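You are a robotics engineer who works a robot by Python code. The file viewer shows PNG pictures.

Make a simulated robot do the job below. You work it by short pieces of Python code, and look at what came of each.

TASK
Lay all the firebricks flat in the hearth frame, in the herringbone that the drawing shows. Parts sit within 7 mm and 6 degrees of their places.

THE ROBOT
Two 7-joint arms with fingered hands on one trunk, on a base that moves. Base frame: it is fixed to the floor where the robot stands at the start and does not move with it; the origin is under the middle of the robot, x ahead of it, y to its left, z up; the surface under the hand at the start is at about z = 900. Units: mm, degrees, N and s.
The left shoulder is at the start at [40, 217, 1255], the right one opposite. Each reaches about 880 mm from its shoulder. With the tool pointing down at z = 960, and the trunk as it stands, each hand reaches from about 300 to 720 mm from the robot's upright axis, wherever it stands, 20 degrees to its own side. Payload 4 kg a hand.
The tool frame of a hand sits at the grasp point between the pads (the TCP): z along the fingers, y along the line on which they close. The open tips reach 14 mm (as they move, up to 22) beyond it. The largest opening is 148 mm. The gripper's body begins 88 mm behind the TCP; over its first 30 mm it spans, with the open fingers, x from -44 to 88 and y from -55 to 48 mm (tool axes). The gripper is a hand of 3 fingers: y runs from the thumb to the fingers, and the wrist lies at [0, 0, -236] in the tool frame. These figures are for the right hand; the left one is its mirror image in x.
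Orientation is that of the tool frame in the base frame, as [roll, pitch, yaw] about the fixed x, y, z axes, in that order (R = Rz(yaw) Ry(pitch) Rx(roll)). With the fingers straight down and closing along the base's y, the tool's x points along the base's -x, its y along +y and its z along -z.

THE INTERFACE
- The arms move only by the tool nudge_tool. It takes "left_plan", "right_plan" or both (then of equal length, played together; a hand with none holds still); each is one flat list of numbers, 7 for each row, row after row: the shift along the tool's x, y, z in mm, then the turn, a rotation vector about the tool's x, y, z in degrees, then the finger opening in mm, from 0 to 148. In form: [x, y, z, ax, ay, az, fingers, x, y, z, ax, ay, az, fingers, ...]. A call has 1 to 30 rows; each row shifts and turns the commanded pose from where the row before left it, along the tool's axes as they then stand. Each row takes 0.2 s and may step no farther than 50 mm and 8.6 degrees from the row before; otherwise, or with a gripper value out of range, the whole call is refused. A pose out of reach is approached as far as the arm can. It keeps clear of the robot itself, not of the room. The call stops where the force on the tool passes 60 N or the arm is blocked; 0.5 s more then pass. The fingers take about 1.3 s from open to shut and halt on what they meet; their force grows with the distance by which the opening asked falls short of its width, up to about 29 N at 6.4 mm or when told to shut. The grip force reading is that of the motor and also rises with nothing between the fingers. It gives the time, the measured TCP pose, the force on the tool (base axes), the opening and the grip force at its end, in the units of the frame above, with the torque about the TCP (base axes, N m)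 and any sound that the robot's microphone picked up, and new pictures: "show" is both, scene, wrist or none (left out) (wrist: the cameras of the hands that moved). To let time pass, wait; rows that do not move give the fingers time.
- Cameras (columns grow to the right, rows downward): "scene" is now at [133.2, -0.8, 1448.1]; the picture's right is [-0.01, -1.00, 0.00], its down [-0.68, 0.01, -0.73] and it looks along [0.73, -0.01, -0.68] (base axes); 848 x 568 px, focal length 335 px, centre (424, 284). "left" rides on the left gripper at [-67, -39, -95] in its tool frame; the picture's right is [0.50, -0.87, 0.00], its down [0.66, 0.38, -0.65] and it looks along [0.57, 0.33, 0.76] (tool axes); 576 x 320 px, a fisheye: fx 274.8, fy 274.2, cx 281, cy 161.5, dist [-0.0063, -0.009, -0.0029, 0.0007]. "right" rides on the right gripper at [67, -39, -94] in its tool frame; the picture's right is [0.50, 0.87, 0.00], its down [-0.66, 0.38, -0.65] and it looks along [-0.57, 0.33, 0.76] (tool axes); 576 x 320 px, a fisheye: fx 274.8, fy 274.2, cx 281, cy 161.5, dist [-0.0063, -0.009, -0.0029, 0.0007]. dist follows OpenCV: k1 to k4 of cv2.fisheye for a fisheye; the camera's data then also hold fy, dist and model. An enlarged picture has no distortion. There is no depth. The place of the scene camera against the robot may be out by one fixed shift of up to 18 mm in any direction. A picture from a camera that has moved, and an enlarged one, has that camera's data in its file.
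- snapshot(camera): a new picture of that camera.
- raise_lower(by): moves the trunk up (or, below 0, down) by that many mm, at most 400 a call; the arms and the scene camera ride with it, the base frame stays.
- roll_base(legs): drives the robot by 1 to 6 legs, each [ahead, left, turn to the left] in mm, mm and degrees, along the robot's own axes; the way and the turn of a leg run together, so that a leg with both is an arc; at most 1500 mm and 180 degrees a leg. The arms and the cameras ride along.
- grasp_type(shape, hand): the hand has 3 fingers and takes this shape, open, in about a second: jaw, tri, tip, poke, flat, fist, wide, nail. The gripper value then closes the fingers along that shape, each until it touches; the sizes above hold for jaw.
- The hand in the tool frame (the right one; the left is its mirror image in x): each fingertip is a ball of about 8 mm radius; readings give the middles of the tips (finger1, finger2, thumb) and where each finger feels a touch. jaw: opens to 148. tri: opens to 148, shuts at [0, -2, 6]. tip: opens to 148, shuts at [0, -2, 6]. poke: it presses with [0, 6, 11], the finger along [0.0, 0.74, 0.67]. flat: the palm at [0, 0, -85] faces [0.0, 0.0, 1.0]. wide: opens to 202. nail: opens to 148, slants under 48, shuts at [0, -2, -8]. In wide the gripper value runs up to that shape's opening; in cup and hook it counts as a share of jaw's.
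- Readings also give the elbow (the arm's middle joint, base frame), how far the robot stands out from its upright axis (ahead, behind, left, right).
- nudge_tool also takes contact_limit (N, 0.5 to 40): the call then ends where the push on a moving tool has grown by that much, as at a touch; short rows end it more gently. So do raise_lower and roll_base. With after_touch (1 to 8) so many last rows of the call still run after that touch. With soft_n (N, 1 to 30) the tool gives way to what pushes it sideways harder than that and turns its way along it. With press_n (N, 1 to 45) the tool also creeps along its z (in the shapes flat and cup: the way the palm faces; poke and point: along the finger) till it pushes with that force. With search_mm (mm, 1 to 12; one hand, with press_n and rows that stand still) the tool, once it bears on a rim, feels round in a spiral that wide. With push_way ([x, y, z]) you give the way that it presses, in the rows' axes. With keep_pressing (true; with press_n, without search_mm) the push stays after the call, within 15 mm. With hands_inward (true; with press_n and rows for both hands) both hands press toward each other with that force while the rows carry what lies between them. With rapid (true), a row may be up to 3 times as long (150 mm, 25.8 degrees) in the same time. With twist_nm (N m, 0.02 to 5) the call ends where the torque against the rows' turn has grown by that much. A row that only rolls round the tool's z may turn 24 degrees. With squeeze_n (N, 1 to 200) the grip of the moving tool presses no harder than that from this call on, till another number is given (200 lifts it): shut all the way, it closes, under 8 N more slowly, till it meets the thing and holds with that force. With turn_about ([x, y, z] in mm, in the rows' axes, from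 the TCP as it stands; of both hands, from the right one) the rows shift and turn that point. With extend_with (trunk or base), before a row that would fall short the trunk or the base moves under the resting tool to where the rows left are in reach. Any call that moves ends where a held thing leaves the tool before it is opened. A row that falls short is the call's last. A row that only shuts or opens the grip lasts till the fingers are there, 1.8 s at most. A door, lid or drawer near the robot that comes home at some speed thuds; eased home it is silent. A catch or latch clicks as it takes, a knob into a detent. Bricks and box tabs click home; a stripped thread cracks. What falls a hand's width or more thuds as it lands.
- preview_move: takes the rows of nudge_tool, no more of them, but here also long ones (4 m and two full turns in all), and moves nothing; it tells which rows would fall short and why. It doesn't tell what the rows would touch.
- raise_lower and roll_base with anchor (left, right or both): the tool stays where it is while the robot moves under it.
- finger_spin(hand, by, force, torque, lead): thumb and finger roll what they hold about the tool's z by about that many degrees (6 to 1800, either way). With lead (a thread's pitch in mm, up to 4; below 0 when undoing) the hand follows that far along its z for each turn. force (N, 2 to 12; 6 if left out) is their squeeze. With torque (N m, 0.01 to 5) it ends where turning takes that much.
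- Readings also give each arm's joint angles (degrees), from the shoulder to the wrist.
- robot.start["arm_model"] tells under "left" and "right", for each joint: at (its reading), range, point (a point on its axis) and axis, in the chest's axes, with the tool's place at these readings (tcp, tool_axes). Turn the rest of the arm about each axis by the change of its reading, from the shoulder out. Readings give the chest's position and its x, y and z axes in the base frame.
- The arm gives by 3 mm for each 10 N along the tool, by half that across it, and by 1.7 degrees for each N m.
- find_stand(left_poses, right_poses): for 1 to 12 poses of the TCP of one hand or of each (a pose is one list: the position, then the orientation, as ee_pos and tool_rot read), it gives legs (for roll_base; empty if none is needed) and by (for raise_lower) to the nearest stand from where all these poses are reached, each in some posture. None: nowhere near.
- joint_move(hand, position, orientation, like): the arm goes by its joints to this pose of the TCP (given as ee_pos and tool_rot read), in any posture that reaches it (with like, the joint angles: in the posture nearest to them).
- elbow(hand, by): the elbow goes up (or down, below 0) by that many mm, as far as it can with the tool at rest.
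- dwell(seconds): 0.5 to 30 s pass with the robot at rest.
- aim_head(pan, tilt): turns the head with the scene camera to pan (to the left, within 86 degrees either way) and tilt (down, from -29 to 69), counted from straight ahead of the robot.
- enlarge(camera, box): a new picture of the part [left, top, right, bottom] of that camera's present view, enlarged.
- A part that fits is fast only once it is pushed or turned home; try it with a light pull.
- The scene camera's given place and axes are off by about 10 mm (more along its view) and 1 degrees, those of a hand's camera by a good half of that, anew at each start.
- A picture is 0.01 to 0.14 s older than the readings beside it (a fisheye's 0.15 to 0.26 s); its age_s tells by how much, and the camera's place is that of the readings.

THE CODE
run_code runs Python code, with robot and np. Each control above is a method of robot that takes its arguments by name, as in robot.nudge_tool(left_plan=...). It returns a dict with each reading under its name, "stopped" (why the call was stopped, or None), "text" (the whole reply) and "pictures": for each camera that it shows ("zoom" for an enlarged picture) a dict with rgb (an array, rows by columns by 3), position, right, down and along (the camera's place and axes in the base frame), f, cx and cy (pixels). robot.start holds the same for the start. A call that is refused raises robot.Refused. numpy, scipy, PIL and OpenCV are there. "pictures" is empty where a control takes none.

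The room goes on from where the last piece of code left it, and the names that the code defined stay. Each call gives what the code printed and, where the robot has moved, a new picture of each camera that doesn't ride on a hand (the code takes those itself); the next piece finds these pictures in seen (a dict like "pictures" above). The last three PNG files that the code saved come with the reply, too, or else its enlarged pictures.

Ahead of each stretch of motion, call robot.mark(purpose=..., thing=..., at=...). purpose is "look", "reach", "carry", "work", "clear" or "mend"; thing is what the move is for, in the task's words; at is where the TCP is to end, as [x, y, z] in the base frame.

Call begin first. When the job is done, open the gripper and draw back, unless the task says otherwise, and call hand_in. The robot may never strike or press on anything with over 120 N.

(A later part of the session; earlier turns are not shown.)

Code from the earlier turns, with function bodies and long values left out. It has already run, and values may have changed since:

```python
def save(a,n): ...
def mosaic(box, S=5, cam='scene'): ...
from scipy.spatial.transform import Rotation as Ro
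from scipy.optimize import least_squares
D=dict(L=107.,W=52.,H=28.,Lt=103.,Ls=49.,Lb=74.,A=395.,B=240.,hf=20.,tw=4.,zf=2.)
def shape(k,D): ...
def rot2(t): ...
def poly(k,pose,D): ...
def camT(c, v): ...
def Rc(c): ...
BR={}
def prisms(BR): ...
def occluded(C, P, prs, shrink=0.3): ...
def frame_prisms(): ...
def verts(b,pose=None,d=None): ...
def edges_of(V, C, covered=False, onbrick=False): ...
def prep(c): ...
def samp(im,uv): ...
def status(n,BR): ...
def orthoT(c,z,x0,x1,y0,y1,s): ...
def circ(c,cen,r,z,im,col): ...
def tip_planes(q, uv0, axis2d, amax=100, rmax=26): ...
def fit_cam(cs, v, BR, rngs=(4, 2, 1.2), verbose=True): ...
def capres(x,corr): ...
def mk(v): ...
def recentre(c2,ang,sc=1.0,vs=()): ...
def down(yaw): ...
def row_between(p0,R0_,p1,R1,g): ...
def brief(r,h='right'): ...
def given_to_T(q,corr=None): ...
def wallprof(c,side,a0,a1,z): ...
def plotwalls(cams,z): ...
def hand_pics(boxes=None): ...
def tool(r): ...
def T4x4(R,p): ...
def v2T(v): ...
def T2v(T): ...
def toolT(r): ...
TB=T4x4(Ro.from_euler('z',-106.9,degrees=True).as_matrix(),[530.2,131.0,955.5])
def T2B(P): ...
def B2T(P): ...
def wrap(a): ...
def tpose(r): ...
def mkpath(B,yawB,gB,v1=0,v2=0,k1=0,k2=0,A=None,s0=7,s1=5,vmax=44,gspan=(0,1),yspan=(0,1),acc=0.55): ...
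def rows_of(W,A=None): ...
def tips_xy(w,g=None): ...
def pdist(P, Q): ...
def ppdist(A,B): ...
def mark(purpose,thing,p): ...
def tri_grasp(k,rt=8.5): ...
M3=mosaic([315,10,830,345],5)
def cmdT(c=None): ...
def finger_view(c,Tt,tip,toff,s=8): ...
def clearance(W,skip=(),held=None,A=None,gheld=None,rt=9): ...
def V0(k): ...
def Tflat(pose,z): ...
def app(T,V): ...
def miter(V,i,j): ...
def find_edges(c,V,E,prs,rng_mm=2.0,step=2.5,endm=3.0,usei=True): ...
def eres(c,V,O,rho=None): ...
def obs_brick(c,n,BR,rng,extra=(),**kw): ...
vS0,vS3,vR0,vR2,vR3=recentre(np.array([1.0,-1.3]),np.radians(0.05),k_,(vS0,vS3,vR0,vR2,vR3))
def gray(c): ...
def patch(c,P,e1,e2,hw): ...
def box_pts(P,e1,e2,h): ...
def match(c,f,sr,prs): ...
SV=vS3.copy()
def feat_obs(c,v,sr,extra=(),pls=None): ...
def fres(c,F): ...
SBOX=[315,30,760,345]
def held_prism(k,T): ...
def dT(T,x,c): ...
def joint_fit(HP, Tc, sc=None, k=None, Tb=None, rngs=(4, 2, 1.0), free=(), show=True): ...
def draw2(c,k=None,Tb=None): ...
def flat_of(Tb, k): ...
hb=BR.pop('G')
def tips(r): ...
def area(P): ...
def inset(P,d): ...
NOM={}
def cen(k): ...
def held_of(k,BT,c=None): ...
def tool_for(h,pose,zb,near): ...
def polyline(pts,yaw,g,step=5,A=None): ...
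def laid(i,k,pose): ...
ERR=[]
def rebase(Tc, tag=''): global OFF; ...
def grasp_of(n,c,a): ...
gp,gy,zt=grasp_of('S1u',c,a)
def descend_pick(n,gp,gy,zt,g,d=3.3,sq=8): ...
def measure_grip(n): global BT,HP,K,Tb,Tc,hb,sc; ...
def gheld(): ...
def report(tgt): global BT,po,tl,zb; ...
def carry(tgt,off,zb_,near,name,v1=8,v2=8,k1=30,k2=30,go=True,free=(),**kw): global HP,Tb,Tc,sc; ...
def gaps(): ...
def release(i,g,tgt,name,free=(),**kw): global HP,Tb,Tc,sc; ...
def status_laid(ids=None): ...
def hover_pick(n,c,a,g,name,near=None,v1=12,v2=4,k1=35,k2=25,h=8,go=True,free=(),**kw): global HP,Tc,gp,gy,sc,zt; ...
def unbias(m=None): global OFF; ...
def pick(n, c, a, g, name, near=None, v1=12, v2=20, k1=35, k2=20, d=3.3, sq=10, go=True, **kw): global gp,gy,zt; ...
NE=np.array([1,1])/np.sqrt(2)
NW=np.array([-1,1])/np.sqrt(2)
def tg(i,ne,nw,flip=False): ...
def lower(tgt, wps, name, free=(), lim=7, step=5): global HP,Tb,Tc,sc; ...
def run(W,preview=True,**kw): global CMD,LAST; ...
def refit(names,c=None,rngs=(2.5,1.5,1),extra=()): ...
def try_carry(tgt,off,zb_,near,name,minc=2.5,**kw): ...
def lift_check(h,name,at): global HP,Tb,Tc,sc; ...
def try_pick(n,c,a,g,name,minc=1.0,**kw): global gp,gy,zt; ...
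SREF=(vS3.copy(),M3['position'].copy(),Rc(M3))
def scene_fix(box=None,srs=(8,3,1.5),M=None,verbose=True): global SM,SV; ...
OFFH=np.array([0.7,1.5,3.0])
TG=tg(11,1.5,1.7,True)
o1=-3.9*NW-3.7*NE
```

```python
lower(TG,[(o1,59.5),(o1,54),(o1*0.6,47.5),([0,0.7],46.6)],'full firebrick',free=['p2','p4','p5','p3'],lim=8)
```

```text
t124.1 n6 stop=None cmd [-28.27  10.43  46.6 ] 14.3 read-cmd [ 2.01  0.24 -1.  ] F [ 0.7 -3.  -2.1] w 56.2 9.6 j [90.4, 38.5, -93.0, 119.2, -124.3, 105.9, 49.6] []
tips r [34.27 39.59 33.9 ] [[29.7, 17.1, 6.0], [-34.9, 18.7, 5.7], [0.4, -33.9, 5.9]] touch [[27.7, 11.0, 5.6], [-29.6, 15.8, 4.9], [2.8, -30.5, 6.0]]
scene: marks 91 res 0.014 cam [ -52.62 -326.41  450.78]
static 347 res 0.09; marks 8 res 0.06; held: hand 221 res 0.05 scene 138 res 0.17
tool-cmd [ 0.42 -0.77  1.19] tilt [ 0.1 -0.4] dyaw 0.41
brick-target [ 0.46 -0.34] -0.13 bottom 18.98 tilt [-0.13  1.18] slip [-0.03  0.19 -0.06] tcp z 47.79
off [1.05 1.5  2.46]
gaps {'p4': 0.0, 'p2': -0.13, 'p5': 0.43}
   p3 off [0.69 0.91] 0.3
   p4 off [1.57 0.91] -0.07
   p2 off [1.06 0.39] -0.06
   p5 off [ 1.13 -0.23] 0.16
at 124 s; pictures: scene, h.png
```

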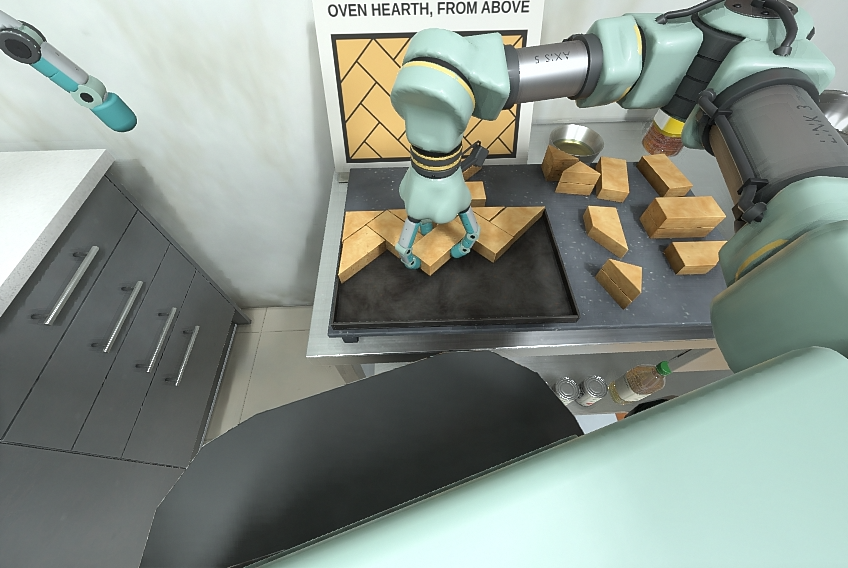

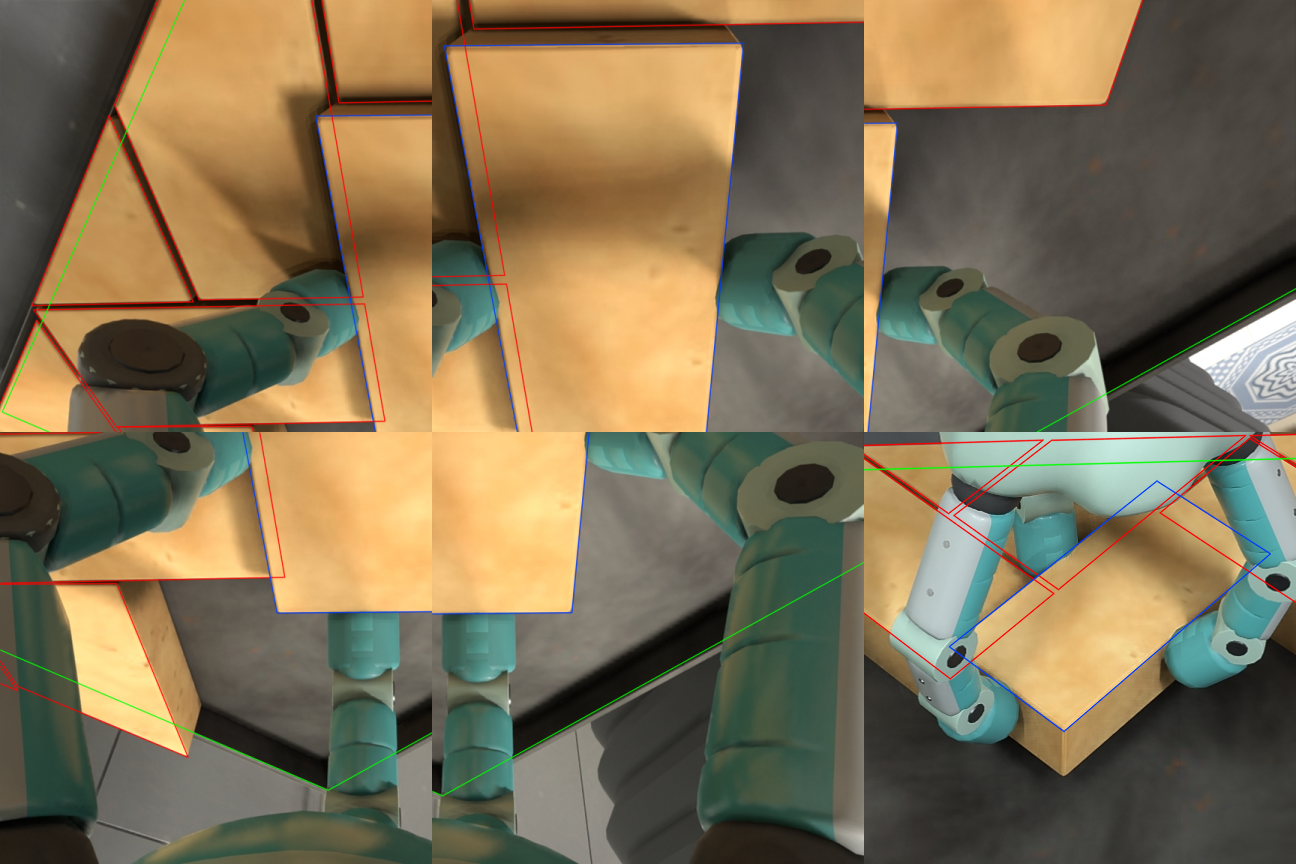

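```python
release(11,74,TG,'full firebrick',free=['p2','p4','p5'])
```

```text
t125.2 n1 stop=None cmd [-27.85   9.67  47.79] 14.3 read-cmd [ 1.08  4.4  -2.09] F [-0.4 -0.2  0.1] w 74.0 0.0 j [90.5, 38.4, -93.0, 119.2, -124.4, 105.9, 49.6] []
tips r [45.61 44.34 45.4 ] [[39.9, 22.1, 6.4], [-38.5, 22.0, 6.3], [0.3, -45.4, 5.1]] touch None
scene: marks 87 res 0.013 cam [ -52.8  -326.2   450.75]
static 426 res 0.05; marks 6 res 0.06; held: hand 226 res 0.03 scene 198 res 0.07
tool-cmd [-0.33  2.14 -0.27] tilt [-0.01 -0.09] dyaw 0.29
fell 15.1 shift [ 0.76 -0.76] -0.71 z 3.93 tilt [0.02 0.22]
off [0.72 3.64 2.19]
   p4 off [1.38 0.85] -0.47
   p2 off [0.84 0.63] -0.16
   p5 off [1.62 0.17] -0.51
   p11 off [1.08 1.17] -0.85
at 125 s; pictures: scene, h.png
```

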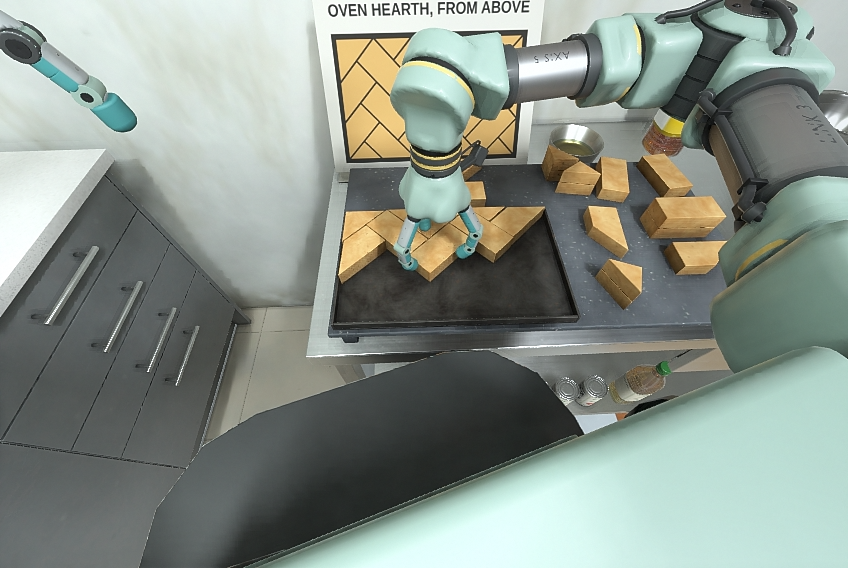

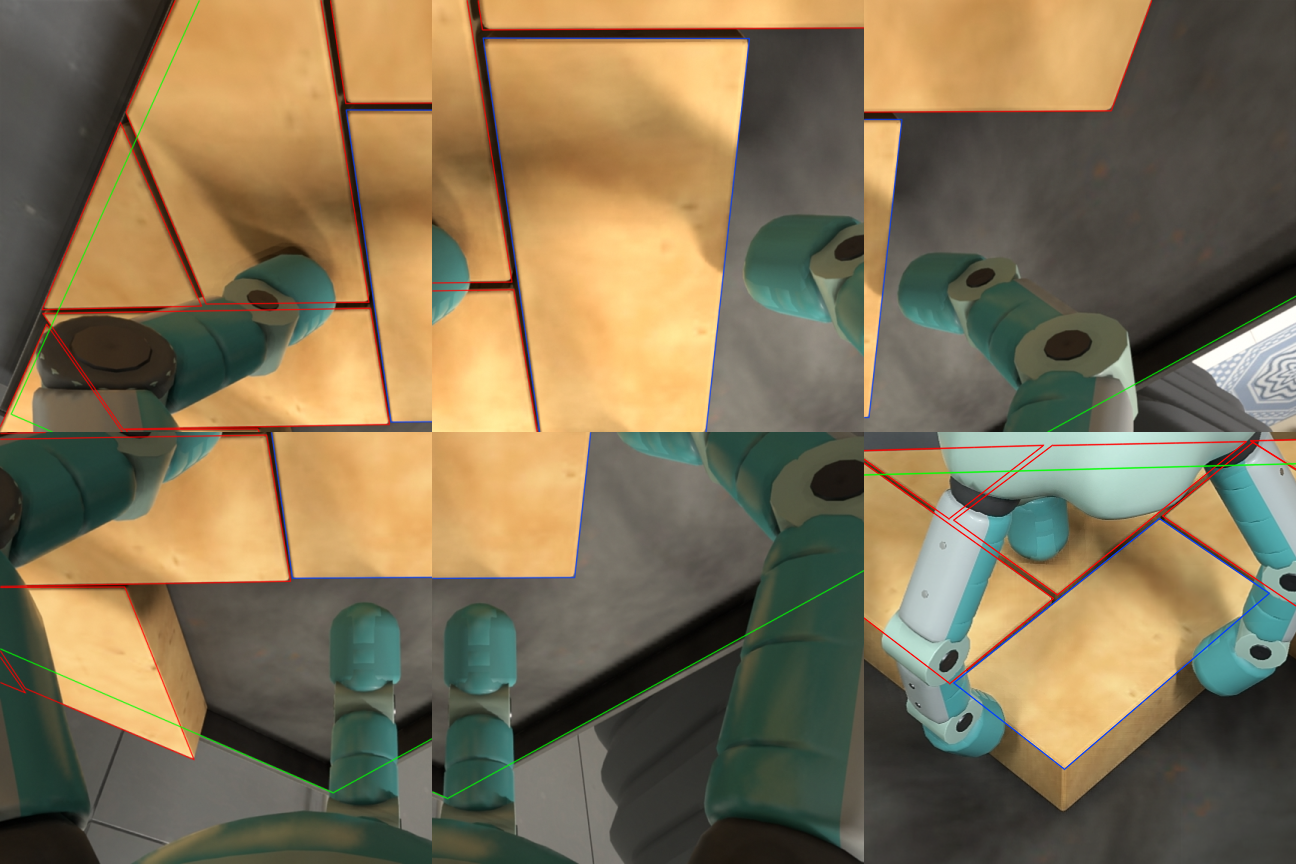

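```python
FP=np.array([(0,0),(2,0),(3.4,4.2),(6.7,8.5),(13.4,17),(17,28),(20,38)])
def grip_geo(k,c,a,rt=5.7):
    S=shape(k,D);e=np.roll(S,-1,0)-S;Ls=np.linalg.norm(e,axis=1);n=np.c_[e[:,1],-e[:,0]]/Ls[:,None];h=(n*S).sum(1)-n@c
    if h.min()<4: return None
    out=[]
    for ang in np.radians([a-120,a+120,a]):
        u=np.array([np.cos(ang),np.sin(ang)]);cs=n@u
        with np.errstate(divide='ignore'): t=np.where(cs>1e-6,(h+rt)/cs,1e9)
        i=t.argmin();P=c+t[i]*u-(0.55*n[i]+0.45*u)*rt;s=(P-S[i])@e[i]/Ls[i]
        out.append((i,t[i],np.degrees(np.arccos(cs[i])),min(s,Ls[i]-s)))
    return np.array(out)
def search_grip(n,arange,d=3,maxoff=31,margin=8,spread=12,N=6000,top=4,cap=4.5,seed=0):
    b=BR[n];k=b['k'];rng=np.random.default_rng(seed);S=shape(k,D);Q=poly(k,b['pose'],D);zc=b['z']+D['H']-d;cm=cen(k)
    prs=[q for q in prisms(BR) if q[0]!=n and q[3]>zc-10 and np.linalg.norm(q[1].mean(0)-Q.mean(0))<170]+frame_prisms();res=[]
    for _ in range(N):
        c=cm+rng.uniform(-1,1,2)*(22 if k in'FAB' else 7);a=rng.uniform(*arange);G=grip_geo(k,c,a)
        if G is None or len(set(G[:,0]))<3 or G[:,2].max()>maxoff or G[:,3].min()<margin or np.ptp(G[:,1])>spread: continue
        an=np.radians([a-120,a+120,a]);Uu=np.c_[np.cos(an),np.sin(an)]
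        if pdist(cm,(c+(G[:,1:2]-4)*Uu)[[0,2,1]])[0]>1.5: continue
        cw=b['pose'][:2]+rot2(b['pose'][2])@c;Uw=Uu@rot2(b['pose'][2]).T;best=None
        for r_ in G[:,1].max()+np.arange(3,11,1.0):
            own=pdist(cw+r_*Uw,Q).min()-9;T=np.concatenate([cw+(r_+dr)*Uw for dr,h in FP]);z=zc+np.repeat(FP[:,1],3)
            oth=min(np.hypot(np.maximum(pdist(T,P),0),np.maximum(z-z1,0)).min()-9 for _,P,z0,z1 in prs)
            sc_=min(own,oth,cap)-0.02*G[:,2].max()-0.04*np.ptp(G[:,1])-0.01*r_
            if best is None or sc_>best[0]: best=(sc_,own,oth,2*(r_-8))
        res.append((best,c,a,G))
    res.sort(key=lambda x:-x[0][0])
    for bs,c,a,G in res[:top]: print(n,'own %.1f other %.1f w %.0f'%bs[1:],'c',c.round(1),'a',round(a,1),'r',G[:,1].round(1),'off',G[:,2].round(0),'margin',G[:,3].round(0))
    return res
sc=scene_fix();refit(['S2u','S3u','F2l','F3l'])
g1=search_grip('S2u',(15,75),N=3000);g2=search_grip('S3u',(15,75),N=3000)
```

```text
scene: marks 86 res 0.013 cam [ -52.81 -326.2   450.75]
S2u 106 res 0.09 moved [-0.09  0.32] 0.1
S3u 118 res 0.07 moved [ 0.17 -0.08] -0.26
F2l 253 res 0.13 moved [-0.64 -0.91] -0.04
F3l 260 res 0.13 moved [-0.68 -0.97] 0.13
S2u own 2.7 other 2.6 w 40 c [10.  16.4] a 31.2 r [22.1 17.9 21.3] off [ 1. 29. 14.] margin [10. 24. 34.]
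S2u own 2.7 other 2.9 w 45 c [10.5 18.8] a 29.4 r [24.5 18.8 19.4] off [ 1. 31. 16.] margin [10. 21. 32.]
S2u own 2.6 other 3.1 w 40 c [ 9.2 16.3] a 30.8 r [22.  17.1 22. ] off [ 1. 29. 14.] margin [ 9. 23. 33.]
S2u own 2.7 other 3.2 w 48 c [10.  20.2] a 29.4 r [25.9 18.2 18.7] off [ 1. 31. 16.] margin [10. 19. 31.]
S3u own 4.5 other 4.5 w 52 c [19.  15.7] a 60.5 r [24.9 24.7 15.4] off [30.  0. 15.] margin [17. 16. 33.]
S3u own 4.5 other 4.3 w 52 c [19.  16.1] a 59.8 r [25.1 24.7 15.1] off [30.  0. 15.] margin [17. 16. 33.]
S3u own 4.7 other 4.2 w 52 c [20.3 15.5] a 59.1 r [24.3 26.  14.5] off [29.  1. 14.] margin [17. 16. 33.]
S3u own 4.7 other 4.1 w 52 c [20.2 15. ] a 59.6 r [23.8 25.9 15. ] off [30.  0. 15.] margin [17. 15. 33.]
at 125 s; pictures: 874_zoom.png, 875_zoom.png, 876_zoom.png
```

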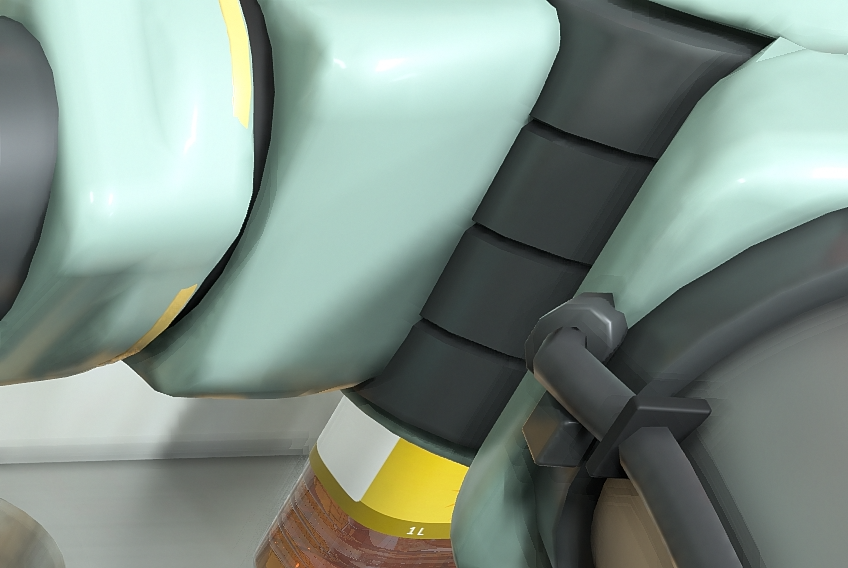

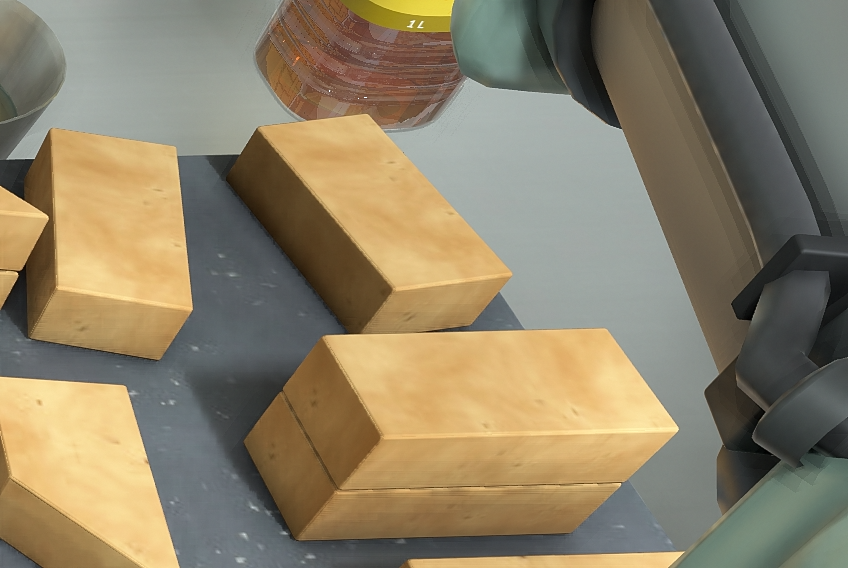

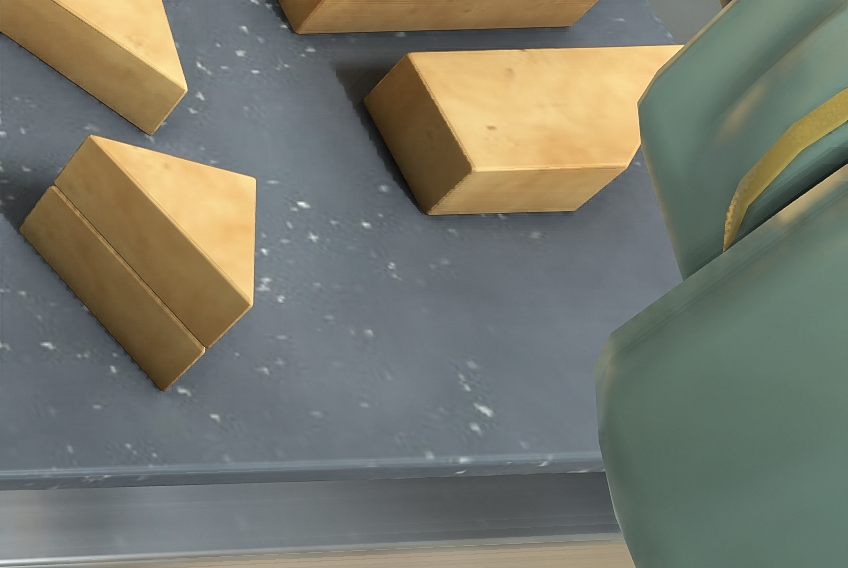

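```python
for e in ERR: print('%-10s'%e['tag'],e['p'].round(0),round(e['yaw']),'off',e['off'].round(1),'cam-read',(e['p']-e['read']).round(1),'tilt',e['tilt'].round(2),round(e['dyaw'],2))
g2=search_grip('S3u',(165,185),N=3000,spread=6.5)
save(np.zeros((8,8,3),np.uint8),'n.png')
```

```text
place      [-156.   84.   34.] -135 off [-0.8 -0.7  1.1] cam-read [-0.2 -2.1  2.8] tilt [ 0.3  -0.64] 0.23
hoverpick  [-121.  221.   75.] -68 off [1.  0.5 0.2] cam-read [ 0.2 -3.2  1.1] tilt [0.05 0.09] 0.07
pick       [-123.  218.   52.] -68 off [ 0.4 -0.7 -0.6] cam-read [ 0.3 -1.7  1. ] tilt [ 0.21 -0.14] 0.03
hoverplace [-70.  91.  50.] 0 off [ 0.4  1.6 -0.5] cam-read [-0.2 -1.6  1. ] tilt [ 0.08 -0.45] 0.34
place      [-71.  92.  38.] 0 off [-0.1  1.3  1.3] cam-read [-0.1 -1.2  1.5] tilt [-0.02 -0.39] -0.02
open       [-71.  92.  37.] 0 off [-0.2  1.5  0.5] cam-read [-0.3 -1.   0.3] tilt [ 0.09 -0.44] -0.01
hoverpick  [138. 173.  74.] -9 off [ 0.2  2.6 -1.2] cam-read [-0.6 -2.3  0.5] tilt [-0.12 -0.15] 0.26
pick       [136. 170.  54.] -9 off [-1.2  0.8  0.4] cam-read [-1.8 -1.3  0.2] tilt [-0.12 -0.12] 0.24
pick       [136. 170.  54.] -9 off [-1.1  1.   0.3] cam-read [-1.4 -2.7  0.3] tilt [-0.13  0.02] 0.27
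lift       [136. 170.  65.] -9 off [-1.6  1.  -1. ] cam-read [-1.  -3.7  0.2] tilt [-0.15 -0.05] 0.32
hoverplace [-9. 69. 63.] 45 off [-1.   1.3  0.8] cam-read [-1.3 -1.4  0.9] tilt [-0.16 -0.47] 0.12
place      [-11.  71.  45.] 46 off [-0.1  1.9  1.2] cam-read [-0.4 -0.9  1.3] tilt [-0.3 -0.4] 0.27
open       [-11.  71.  46.] 46 off [-0.2  1.9  1.9] cam-read [-0.4 -1.2  0.2] tilt [-0.3 -0.5] 0.21
pick       [ 46. 156.  53.] 30 off [ 1.3  1.7 -0.2] cam-read [-0.1 -2.6  0.3] tilt [-0.4  -0.13] 0.23
hoverplace [-74.  35.  64.] -15 off [-0.6  0.9  3.3] cam-read [-0.5 -1.2  0.8] tilt [ 0.13 -0.09] 0.2
place      [-70.  40.  48.] -15 off [0.2 1.  3.1] cam-read [-1.5 -1.3  1.1] tilt [ 0.23 -0.28] 0.22
place      [-70.  39.  47.] -15 off [1.7 1.7 2.5] cam-read [-0.4  0.   1.3] tilt [-0.01  0.19] -0.1
open       [-70.  38.  46.] -15 off [1.3 1.1 2.2] cam-read [-0.4 -0.4  1.3] tilt [0.08 0.03] 0.09
pick       [-123.  220.   30.] -67 off [0.8 0.4 1.7] cam-read [ 0.5 -3.   1.9] tilt [0.23 0.12] 0.31
hoverplace [71. 90. 54.] 0 off [1.4 0.8 2.5] cam-read [ 0.5 -3.4  0.8] tilt [-0.05 -0.35] 0.14
place      [70. 92. 35.] 1 off [0.9 1.1 2.4] cam-read [-0.2 -3.3  2.1] tilt [-0.12 -0.16] 0.13
open       [70. 93. 34.] 1 off [0.6 1.3 1.7] cam-read [-0.1 -3.1  1.2] tilt [-0.13 -0.15] 0.18
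pick       [121. 185.  28.] -39 off [0.5 0.7 1.4] cam-read [-1.5 -2.4  1. ] tilt [0.11 0.01] 0.21
hoverplace [105.  69.  63.] 15 off [0.2 2.  3.5] cam-read [-0.8 -1.6  2.3] tilt [-0.16 -0.24] 0.14
place      [104.  70.  46.] 15 off [-0.   2.   2.9] cam-read [-1.6 -2.3  0.1] tilt [-0.17  0.12] -0.06
open       [104.  70.  45.] 15 off [-0.1  1.8  2.1] cam-read [ 0.1 -1.7  1.1] tilt [-0.11  0.09] 0.0
pick       [439. 178.  53.] -52 off [0.6 0.5 1.4] cam-read [-0.4 -3.5  1.2] tilt [0.03 0.37] 0.03
hoverplace [69. 36. 62.] -15 off [1.3 1.  2.6] cam-read [-0.7 -1.8  1.5] tilt [0.02 0.04] 0.1
place      [70. 36. 49.] -14 off [1.5 0.5 4.2] cam-read [-0.5 -2.8  2.6] tilt [ 0.13 -0.17] 0.08
open       [69. 38. 49.] -14 off [1.  1.9 4.2] cam-read [-1.3 -1.4  0.5] tilt [ 0.   -0.03] 0.14
pick       [-117.  154.   29.] 114 off [0.4 1.8 2.4] cam-read [-2.1 -0.3  1.6] tilt [-0.17 -0.47] -0.1
lift       [-117.  154.   42.] 114 off [0.3 2.  1.7] cam-read [-1.5 -1.2  0.7] tilt [-0.18 -0.37] -0.03
hoverplace [-141.   29.   64.] -23 off [1.8 2.6 3.7] cam-read [ 0.6 -1.1  0.9] tilt [-0.    0.57] 0.03
place      [-145.   32.   46.] -23 off [1.3 1.  2.7] cam-read [-1.  -2.1  0.9] tilt [0.23 0.25] -0.01
open       [-145.   32.   45.] -23 off [1.3 1.6 2.4] cam-read [-0.8 -1.5  0.8] tilt [0.23 0.35] -0.05
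pick       [327. 180.  54.] 43 off [0.8 3.6 2. ] cam-read [-0.7 -1.5  0.5] tilt [-0.44 -0.13] 0.29
pick       [327. 180.  54.] 43 off [0.6 3.4 1.8] cam-read [-0.9 -1.8  0.3] tilt [-0.3  -0.19] 0.25
hoverplace [-28.   6.  60.] 15 off [0.6 2.3 1.3] cam-read [-1.9 -0.5  2. ] tilt [-0.1  -0.02] 0.22
place      [-28.  10.  48.] 14 off [1.1 1.5 2.5] cam-read [-1.6 -1.   2.2] tilt [ 0.1 -0.4] 0.41
open       [-28.  12.  48.] 14 off [0.7 3.6 2.2] cam-read [-1.4 -2.3  1.8] tilt [-0.01 -0.09] 0.29
S3u own 3.1 other 3.3 w 44 c [17.2 13.8] a 179.7 r [18.  22.5 22.9] off [15. 30.  0.] margin [32. 21. 14.]
S3u own 3.6 other 3.1 w 45 c [17.  13.9] a 180.1 r [18.2 22.7 22.7] off [15. 30.  0.] margin [32. 21. 14.]
S3u own 3.6 other 3.1 w 47 c [16.2 14.6] a 180.5 r [18.2 23.6 21.9] off [15. 30.  0.] margin [31. 21. 14.]
S3u own 3.8 other 3.0 w 45 c [16.9 13.7] a 180.2 r [18.4 22.4 22.6] off [15. 30.  0.] margin [32. 21. 14.]
at 125 s; pictures: n.png
```

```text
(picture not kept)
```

```python
OFFM=np.array([0.6,1.4,1.7])
try_pick('S3u',[17,13.9],180,45,'small triangular firebrick',near=-55,k1=50,k2=18,v1=10,v2=28,d=2.6,sq=7)
```

```text
16 yaw -54.8 [(6.1, 'tip-p4'), (17.1, 'tip-p4'), (28.9, 'tip-p11'), (37.1, 'tip-p11'), (43.0, 'tip-p11'), (46.9, 'tip-p11'), (49.1, 'tip-p5'), (50.4, 'tip-p6'), (51.0, 'tip-p6'), (35.3, 'tip-S3u'), (27.2, 'tip-S3u'), (24.4, 'tip-S3u'), (21.3, 'tip-S3u'), (9.9, 'tip-S3u'), (3.9, 'tip-S3u'), (3.3, 'tip-S2u')] at grip: others [(3.3, 'tip-S2u')] own [17.7 12.5 13.5]
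t129.4 n16 stop=None cmd [249.92 177.3   53.78] -54.8 read-cmd [ 1.97  3.17 -0.38] F [-0.9  0.2  0.3] w 46.7 0.0 j [89.9, 64.5, -91.0, 84.5, -124.3, 107.6, 57.1] []
t130.9 n1 stop=None cmd [249.92 177.3   53.78] -54.8 read-cmd [ 2.    3.07 -2.28] F [-0.3 -0.7  0.3] w 28.1 6.4 j [89.9, 64.6, -91.0, 84.8, -124.3, 107.6, 57.3] []
tips r [20.19 20.22 20.9 ] [[17.6, 9.9, 5.3], [-16.9, 11.1, 5.6], [0.2, -20.9, 4.9]] touch [[14.1, 7.8, 5.1], [-10.4, 8.8, 5.0], [0.6, -14.8, 4.2]]
scene: marks 108 res 0.012 cam [ -51.23 -325.93  450.71]
static 320 res 0.09; marks 9 res 0.28; held: hand 116 res 0.05 scene 101 res 0.10
tool-cmd [ 0.73 -0.38 -1.38] tilt [ 0.19 -0.2 ] dyaw 0.44
brick moved [-0.2  -3.45] 4.8 z 0.84 tilt [ 0.84 -2.01] depth 4.82
off [1.33 1.02 0.32]
at 131 s; pictures: scene, h.png
```

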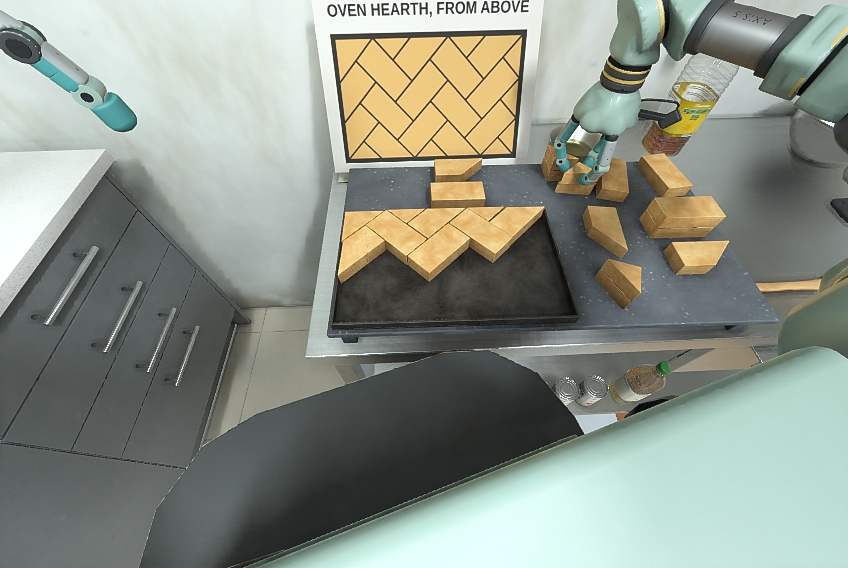

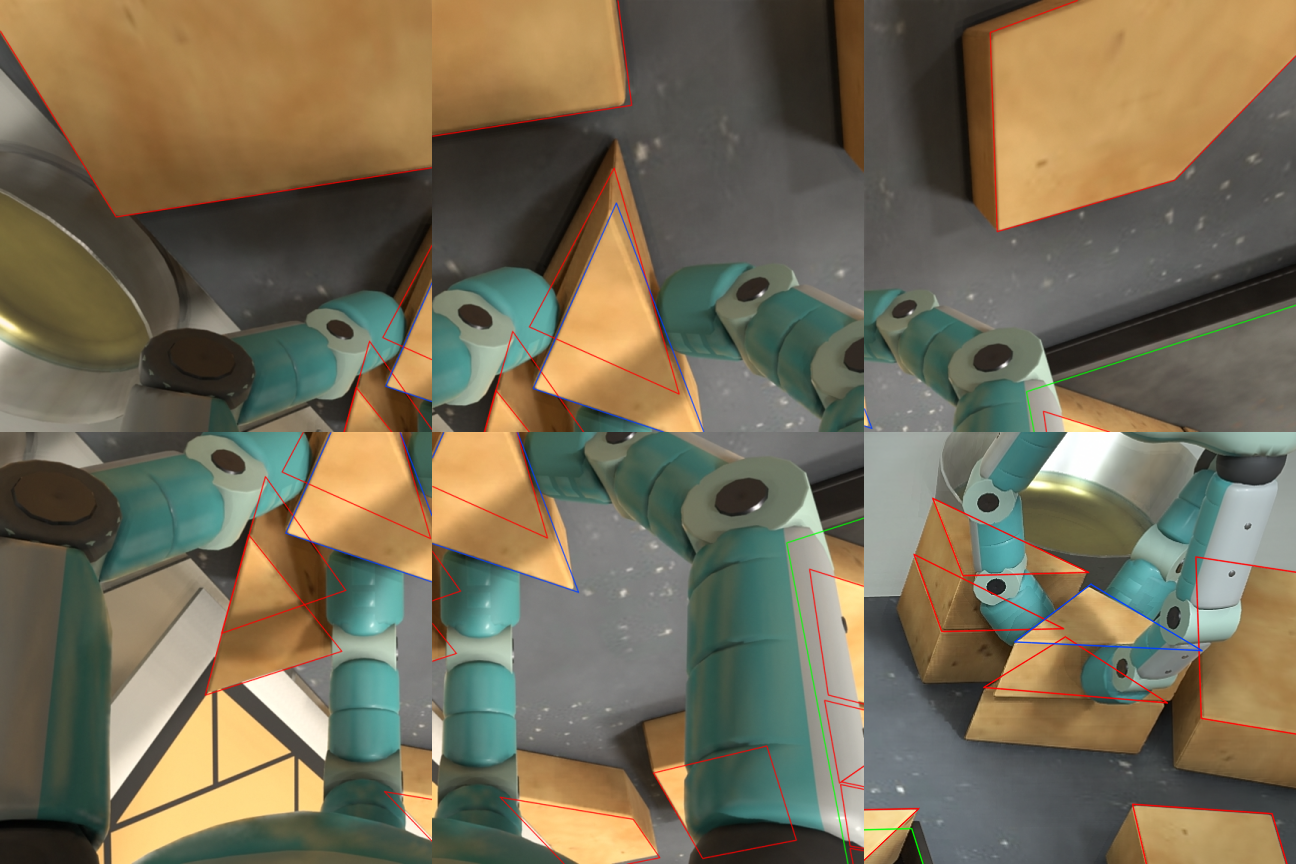

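```python
unbias(np.array([0.7,1.5,2.3]))
TG=NOM[8]+[-0.5,0,0]
try_carry(TG,[-1.0,-3.5],34,40,'small triangular firebrick',v1=10,v2=5,k1=25,k2=35,free=['p7'],yspan=(0.12,0.92),minc=2.0)
```

```text
16 yaw 40.6 [(6.1, 'brick-S3l'), (11.0, 'brick-S2u'), (20.6, 'brick-S2u'), (30.3, 'brick-S3l'), (33.0, 'brick-S3l'), (34.7, 'brick-p7'), (34.6, 'brick-p7'), (34.9, 'brick-p7'), (33.6, 'brick-p7'), (32.0, 'brick-p7'), (31.1, 'brick-p7'), (29.9, 'brick-p7'), (27.6, 'brick-p7'), (22.5, 'brick-p7'), (12.5, 'brick-p7'), (5.0, 'brick-p7')]
t134.7 n16 stop=None cmd [159.49  65.79  60.39] 40.6 read-cmd [ 0.26  1.4  -3.19] F [ 0.1 -0.3 -0.8] w 28.5 7.1 j [98.9, 65.8, -100.6, 116.4, -120.7, 104.3, -6.4] []
tips r [20.19 20.22 20.9 ] [[17.6, 9.9, 5.3], [-16.9, 11.1, 5.6], [0.2, -20.9, 4.9]] touch [[14.3, 7.4, 5.6], [-10.8, 9.3, 5.1], [0.8, -14.7, 4.3]]
scene: marks 101 res 0.011 cam [ -51.53 -326.18  447.57]
static 432 res 0.10; marks 19 res 0.24; held: hand 142 res 0.05 scene 89 res 0.08
tool-cmd [-1.34  0.21  1.43] tilt [-0.1  -0.03] dyaw 0.26
brick-target [-3.   -4.13] 2.59 bottom 34.51 tilt [-0.35 -0.28] slip [-1.03  0.23  0.91] tcp z 61.82
off [-0.64  1.71  3.73]
gaps {'p7': -0.38, 'R': 2.71, 'B': 5.35}
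   p7 off [-0.11 -0.83] -0.38
at 135 s; pictures: scene, h.png
```

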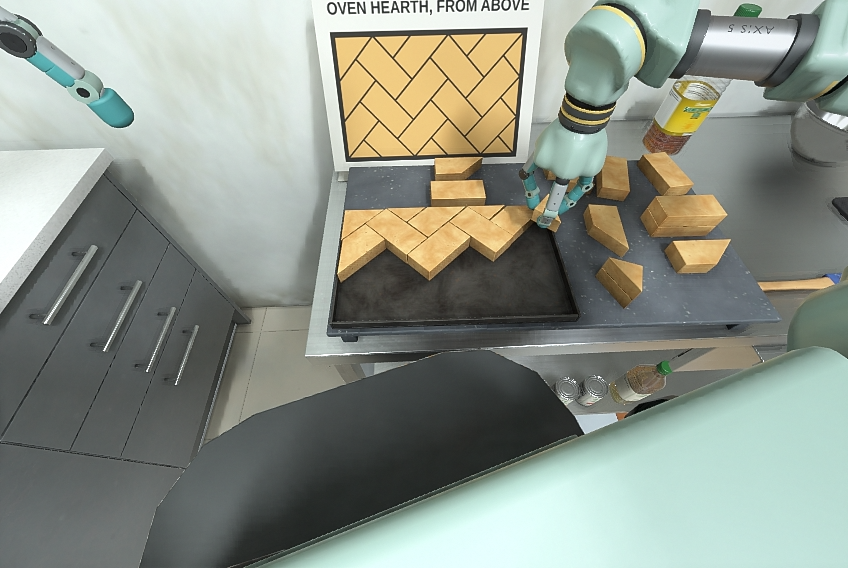

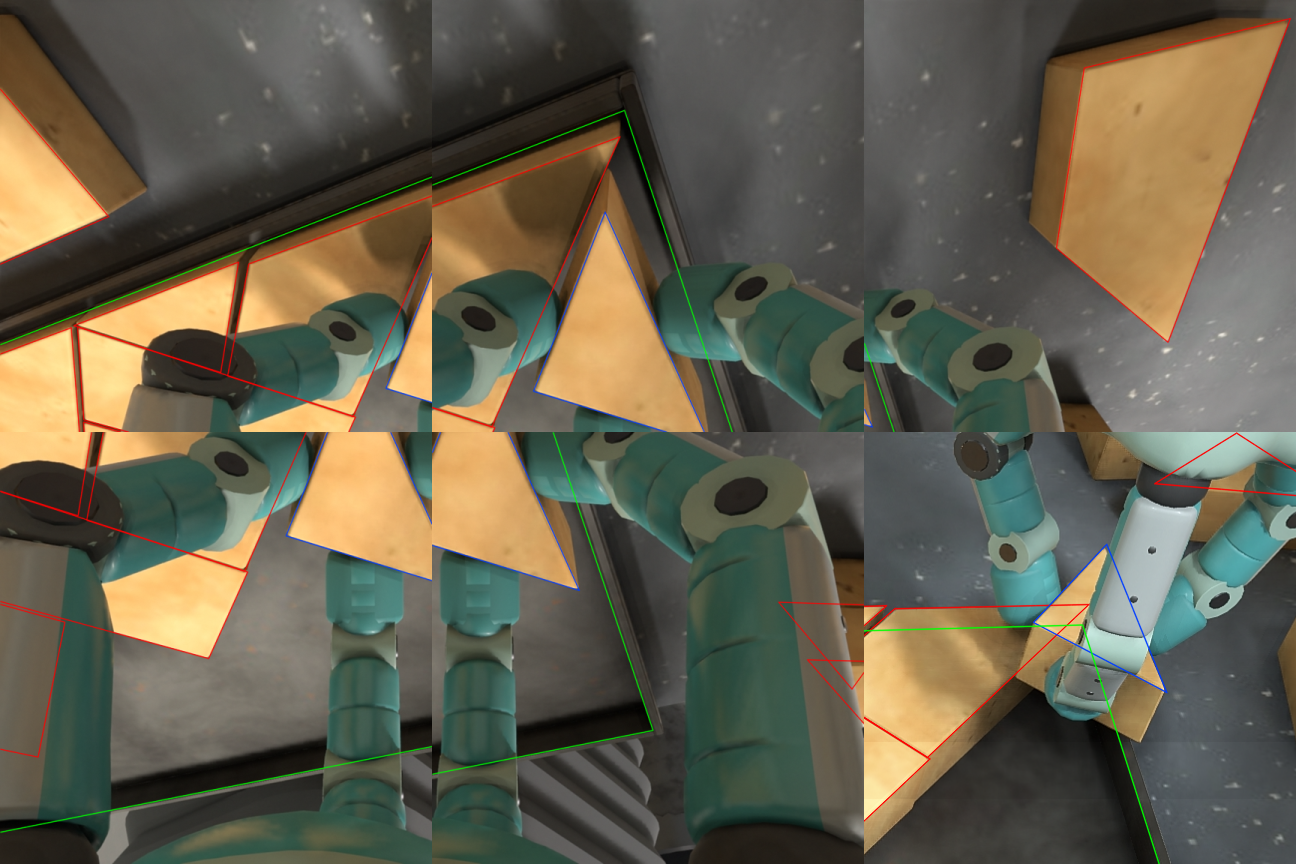

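```python
lower(TG,[([0.3,-3.2],59),([0.2,-2.6],52),([0,-0.2],46.9)],'small triangular firebrick',free=['p7'],lim=4)
```

```text
t136.5 n5 stop=None cmd [161.12  70.07  46.9 ] 38.1 read-cmd [ 1.98  1.9  -0.9 ] F [-0.1 -0.1  0.4] w 29.0 7.1 j [96.6, 66.0, -100.6, 115.2, -121.3, 102.2, -4.1] []
tips r [20.19 19.9  20.12] [[17.6, 9.9, 5.3], [-17.9, 8.7, 4.6], [0.8, -20.1, 5.5]] touch [[12.7, 7.3, 5.0], [-12.8, 9.0, 5.0], [0.7, -16.3, 5.4]]
scene: marks 101 res 0.011 cam [ -51.55 -326.62  447.63]
static 358 res 0.11; marks 16 res 0.20; held: hand 151 res 0.06 scene 86 res 0.14
tool-cmd [ 0.63 -0.1  -1.03] tilt [-0.14 -0.09] dyaw 0.23
brick-target [ 0.93 -0.17] -0.13 bottom 19.09 tilt [-0.16 -1.25] slip [ 0.34  0.08 -0.53] tcp z 45.87
off [-0.02  1.61  2.7 ]
gaps {'p7': 1.15, 'R': 0.21, 'B': 1.89}
   p7 off [-0.17 -0.83] -0.34
at 136 s; pictures: scene, h.png
```

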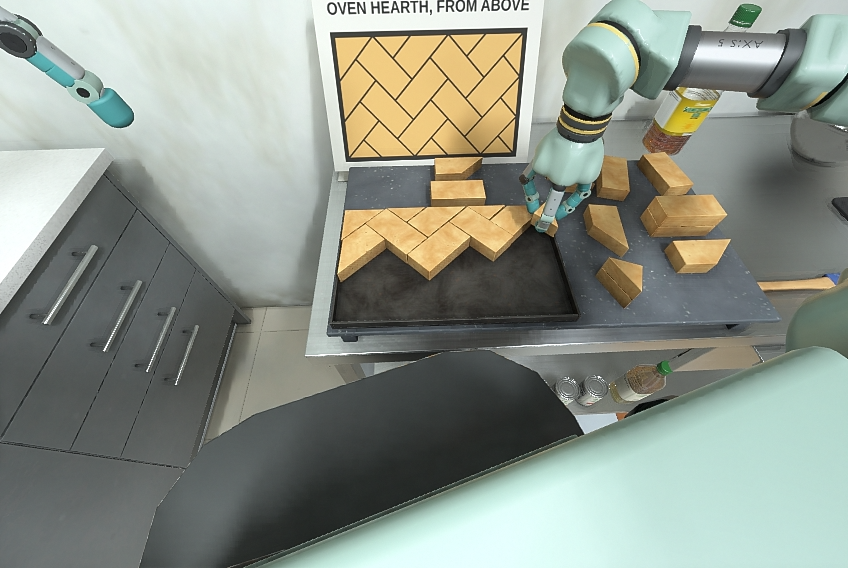

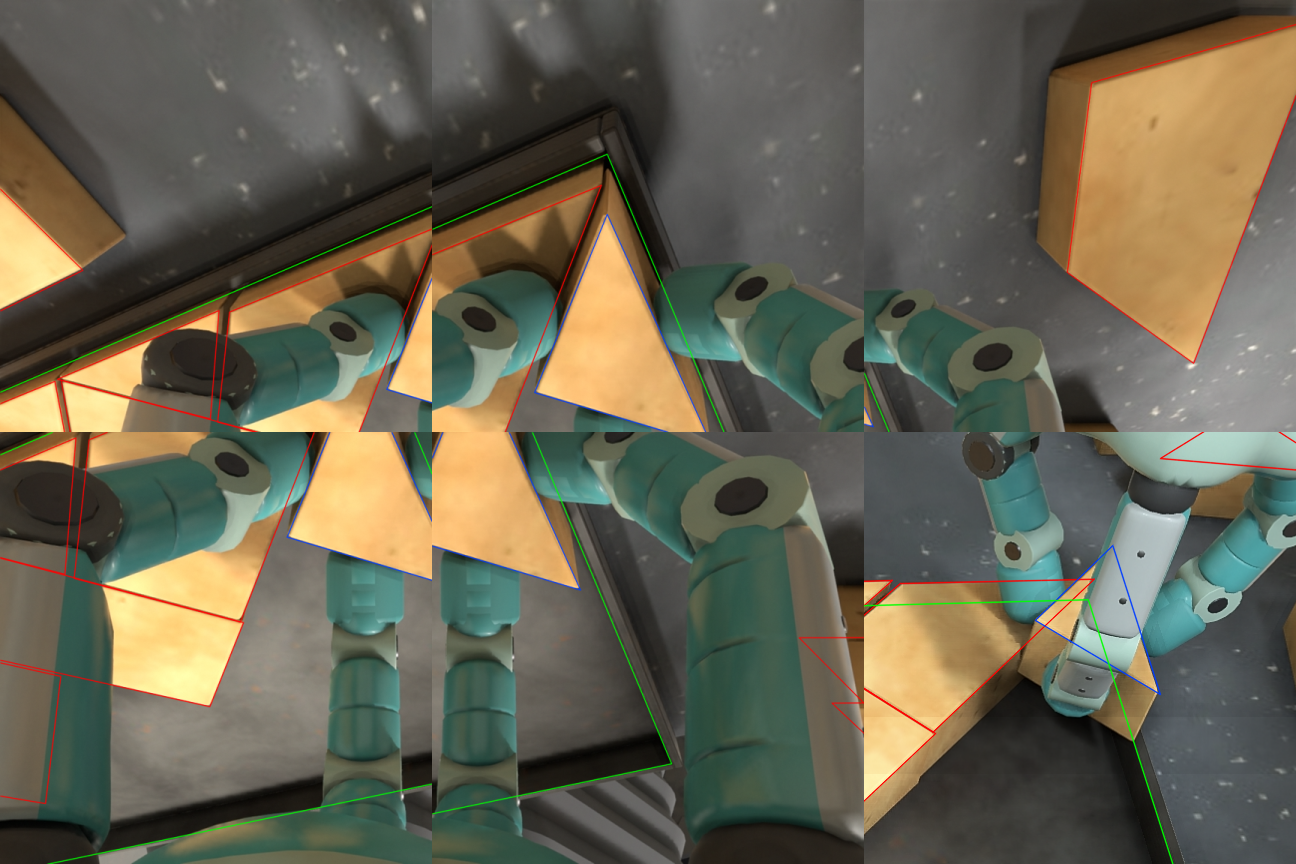

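```python
lower(TG,[([-1.1,-0.9],46.3)],'small triangular firebrick',free=['p7'],lim=5)
```

```text
t137.2 n1 stop=None cmd [159.72  69.23  46.3 ] 38.2 read-cmd [ 1.57  1.45 -1.3 ] F [ 0.2 -0.4 -0.6] w 29.3 7.0 j [96.6, 65.7, -100.5, 115.3, -121.4, 102.3, -3.7] []
tips r [21.3  19.9  20.12] [[18.3, 10.9, 4.5], [-17.9, 8.7, 4.6], [0.8, -20.1, 5.5]] touch [[12.3, 6.9, 5.0], [-12.2, 8.7, 5.4], [1.4, -15.7, 4.9]]
scene: marks 101 res 0.012 cam [ -51.35 -326.3   447.6 ]
static 354 res 0.11; marks 17 res 0.19; held: hand 151 res 0.05 scene 80 res 0.09
tool-cmd [ 0.93  0.6  -0.59] tilt [-0.12 -0.17] dyaw 0.11
brick-target [-0.39 -0.46] -0.92 bottom 18.94 tilt [-0.05 -0.96] slip [-0.26 -0.03 -0.01] tcp z 45.71
off [0.91 2.21 2.11]
gaps {'p7': 0.42, 'R': 1.06, 'B': 2.34}
   p7 off [-0.23 -0.85] -0.29
at 137 s; pictures: scene, h.png
```

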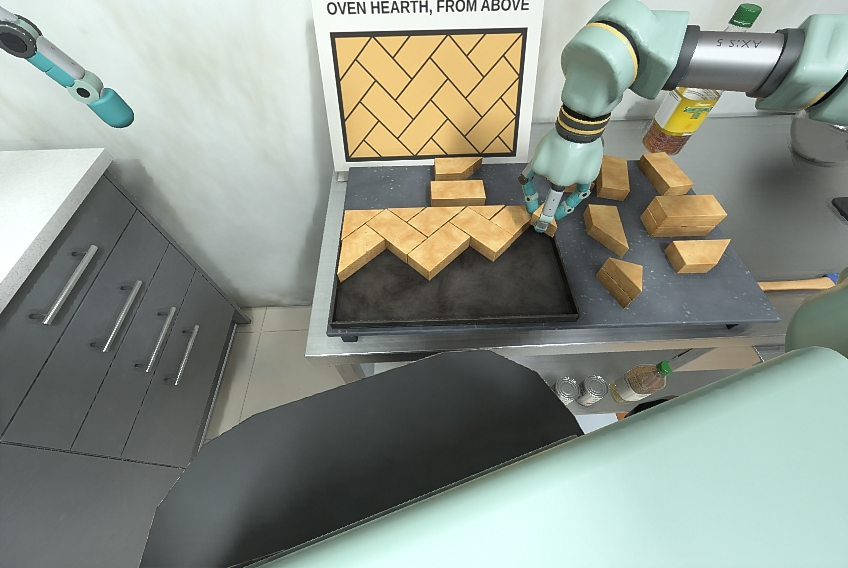

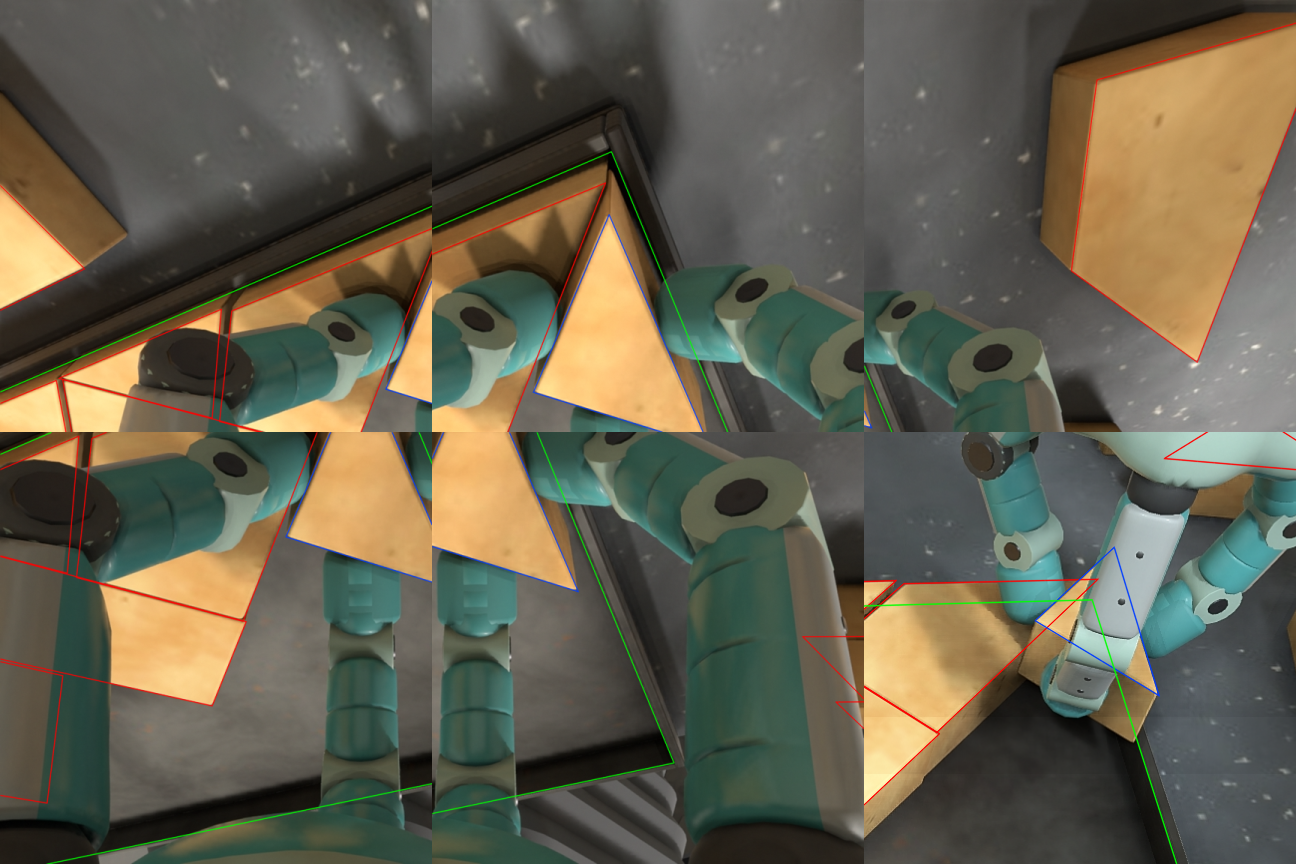

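```python
release(8,37,TG,'small triangular firebrick',free=['p7'])
```

```text
t138.7 n1 stop=None cmd [160.65  69.83  45.71] 38.2 read-cmd [-0.45  1.36 -0.71] F [ 0.  -0.5  0.1] w 37.6 0.2 j [96.6, 65.7, -100.5, 115.3, -121.3, 102.3, -3.7] []
tips r [25.45 26.14 26.  ] [[22.0, 12.8, 6.0], [-22.2, 13.8, 5.6], [0.1, -26.0, 6.2]] touch [None, None, [1.4, -28.8, 15.0]]
scene: marks 101 res 0.011 cam [ -51.54 -326.54  447.61]
static 382 res 0.07; marks 16 res 0.24; held: hand 121 res 0.03 scene 89 res 0.08
tool-cmd [-0.97 -0.31  0.82] tilt [-0.19 -0.12] dyaw 0.09
fell 14.8 shift [ 1.51 -1.9 ] 0.27 z 4.13 tilt [-1.26 -1.61]
off [-0.06  1.89  2.93]
   p7 off [-0.17 -0.77] -0.5
   p8 off [ 0.62 -2.37] -0.64
at 139 s; pictures: scene, h.png
```

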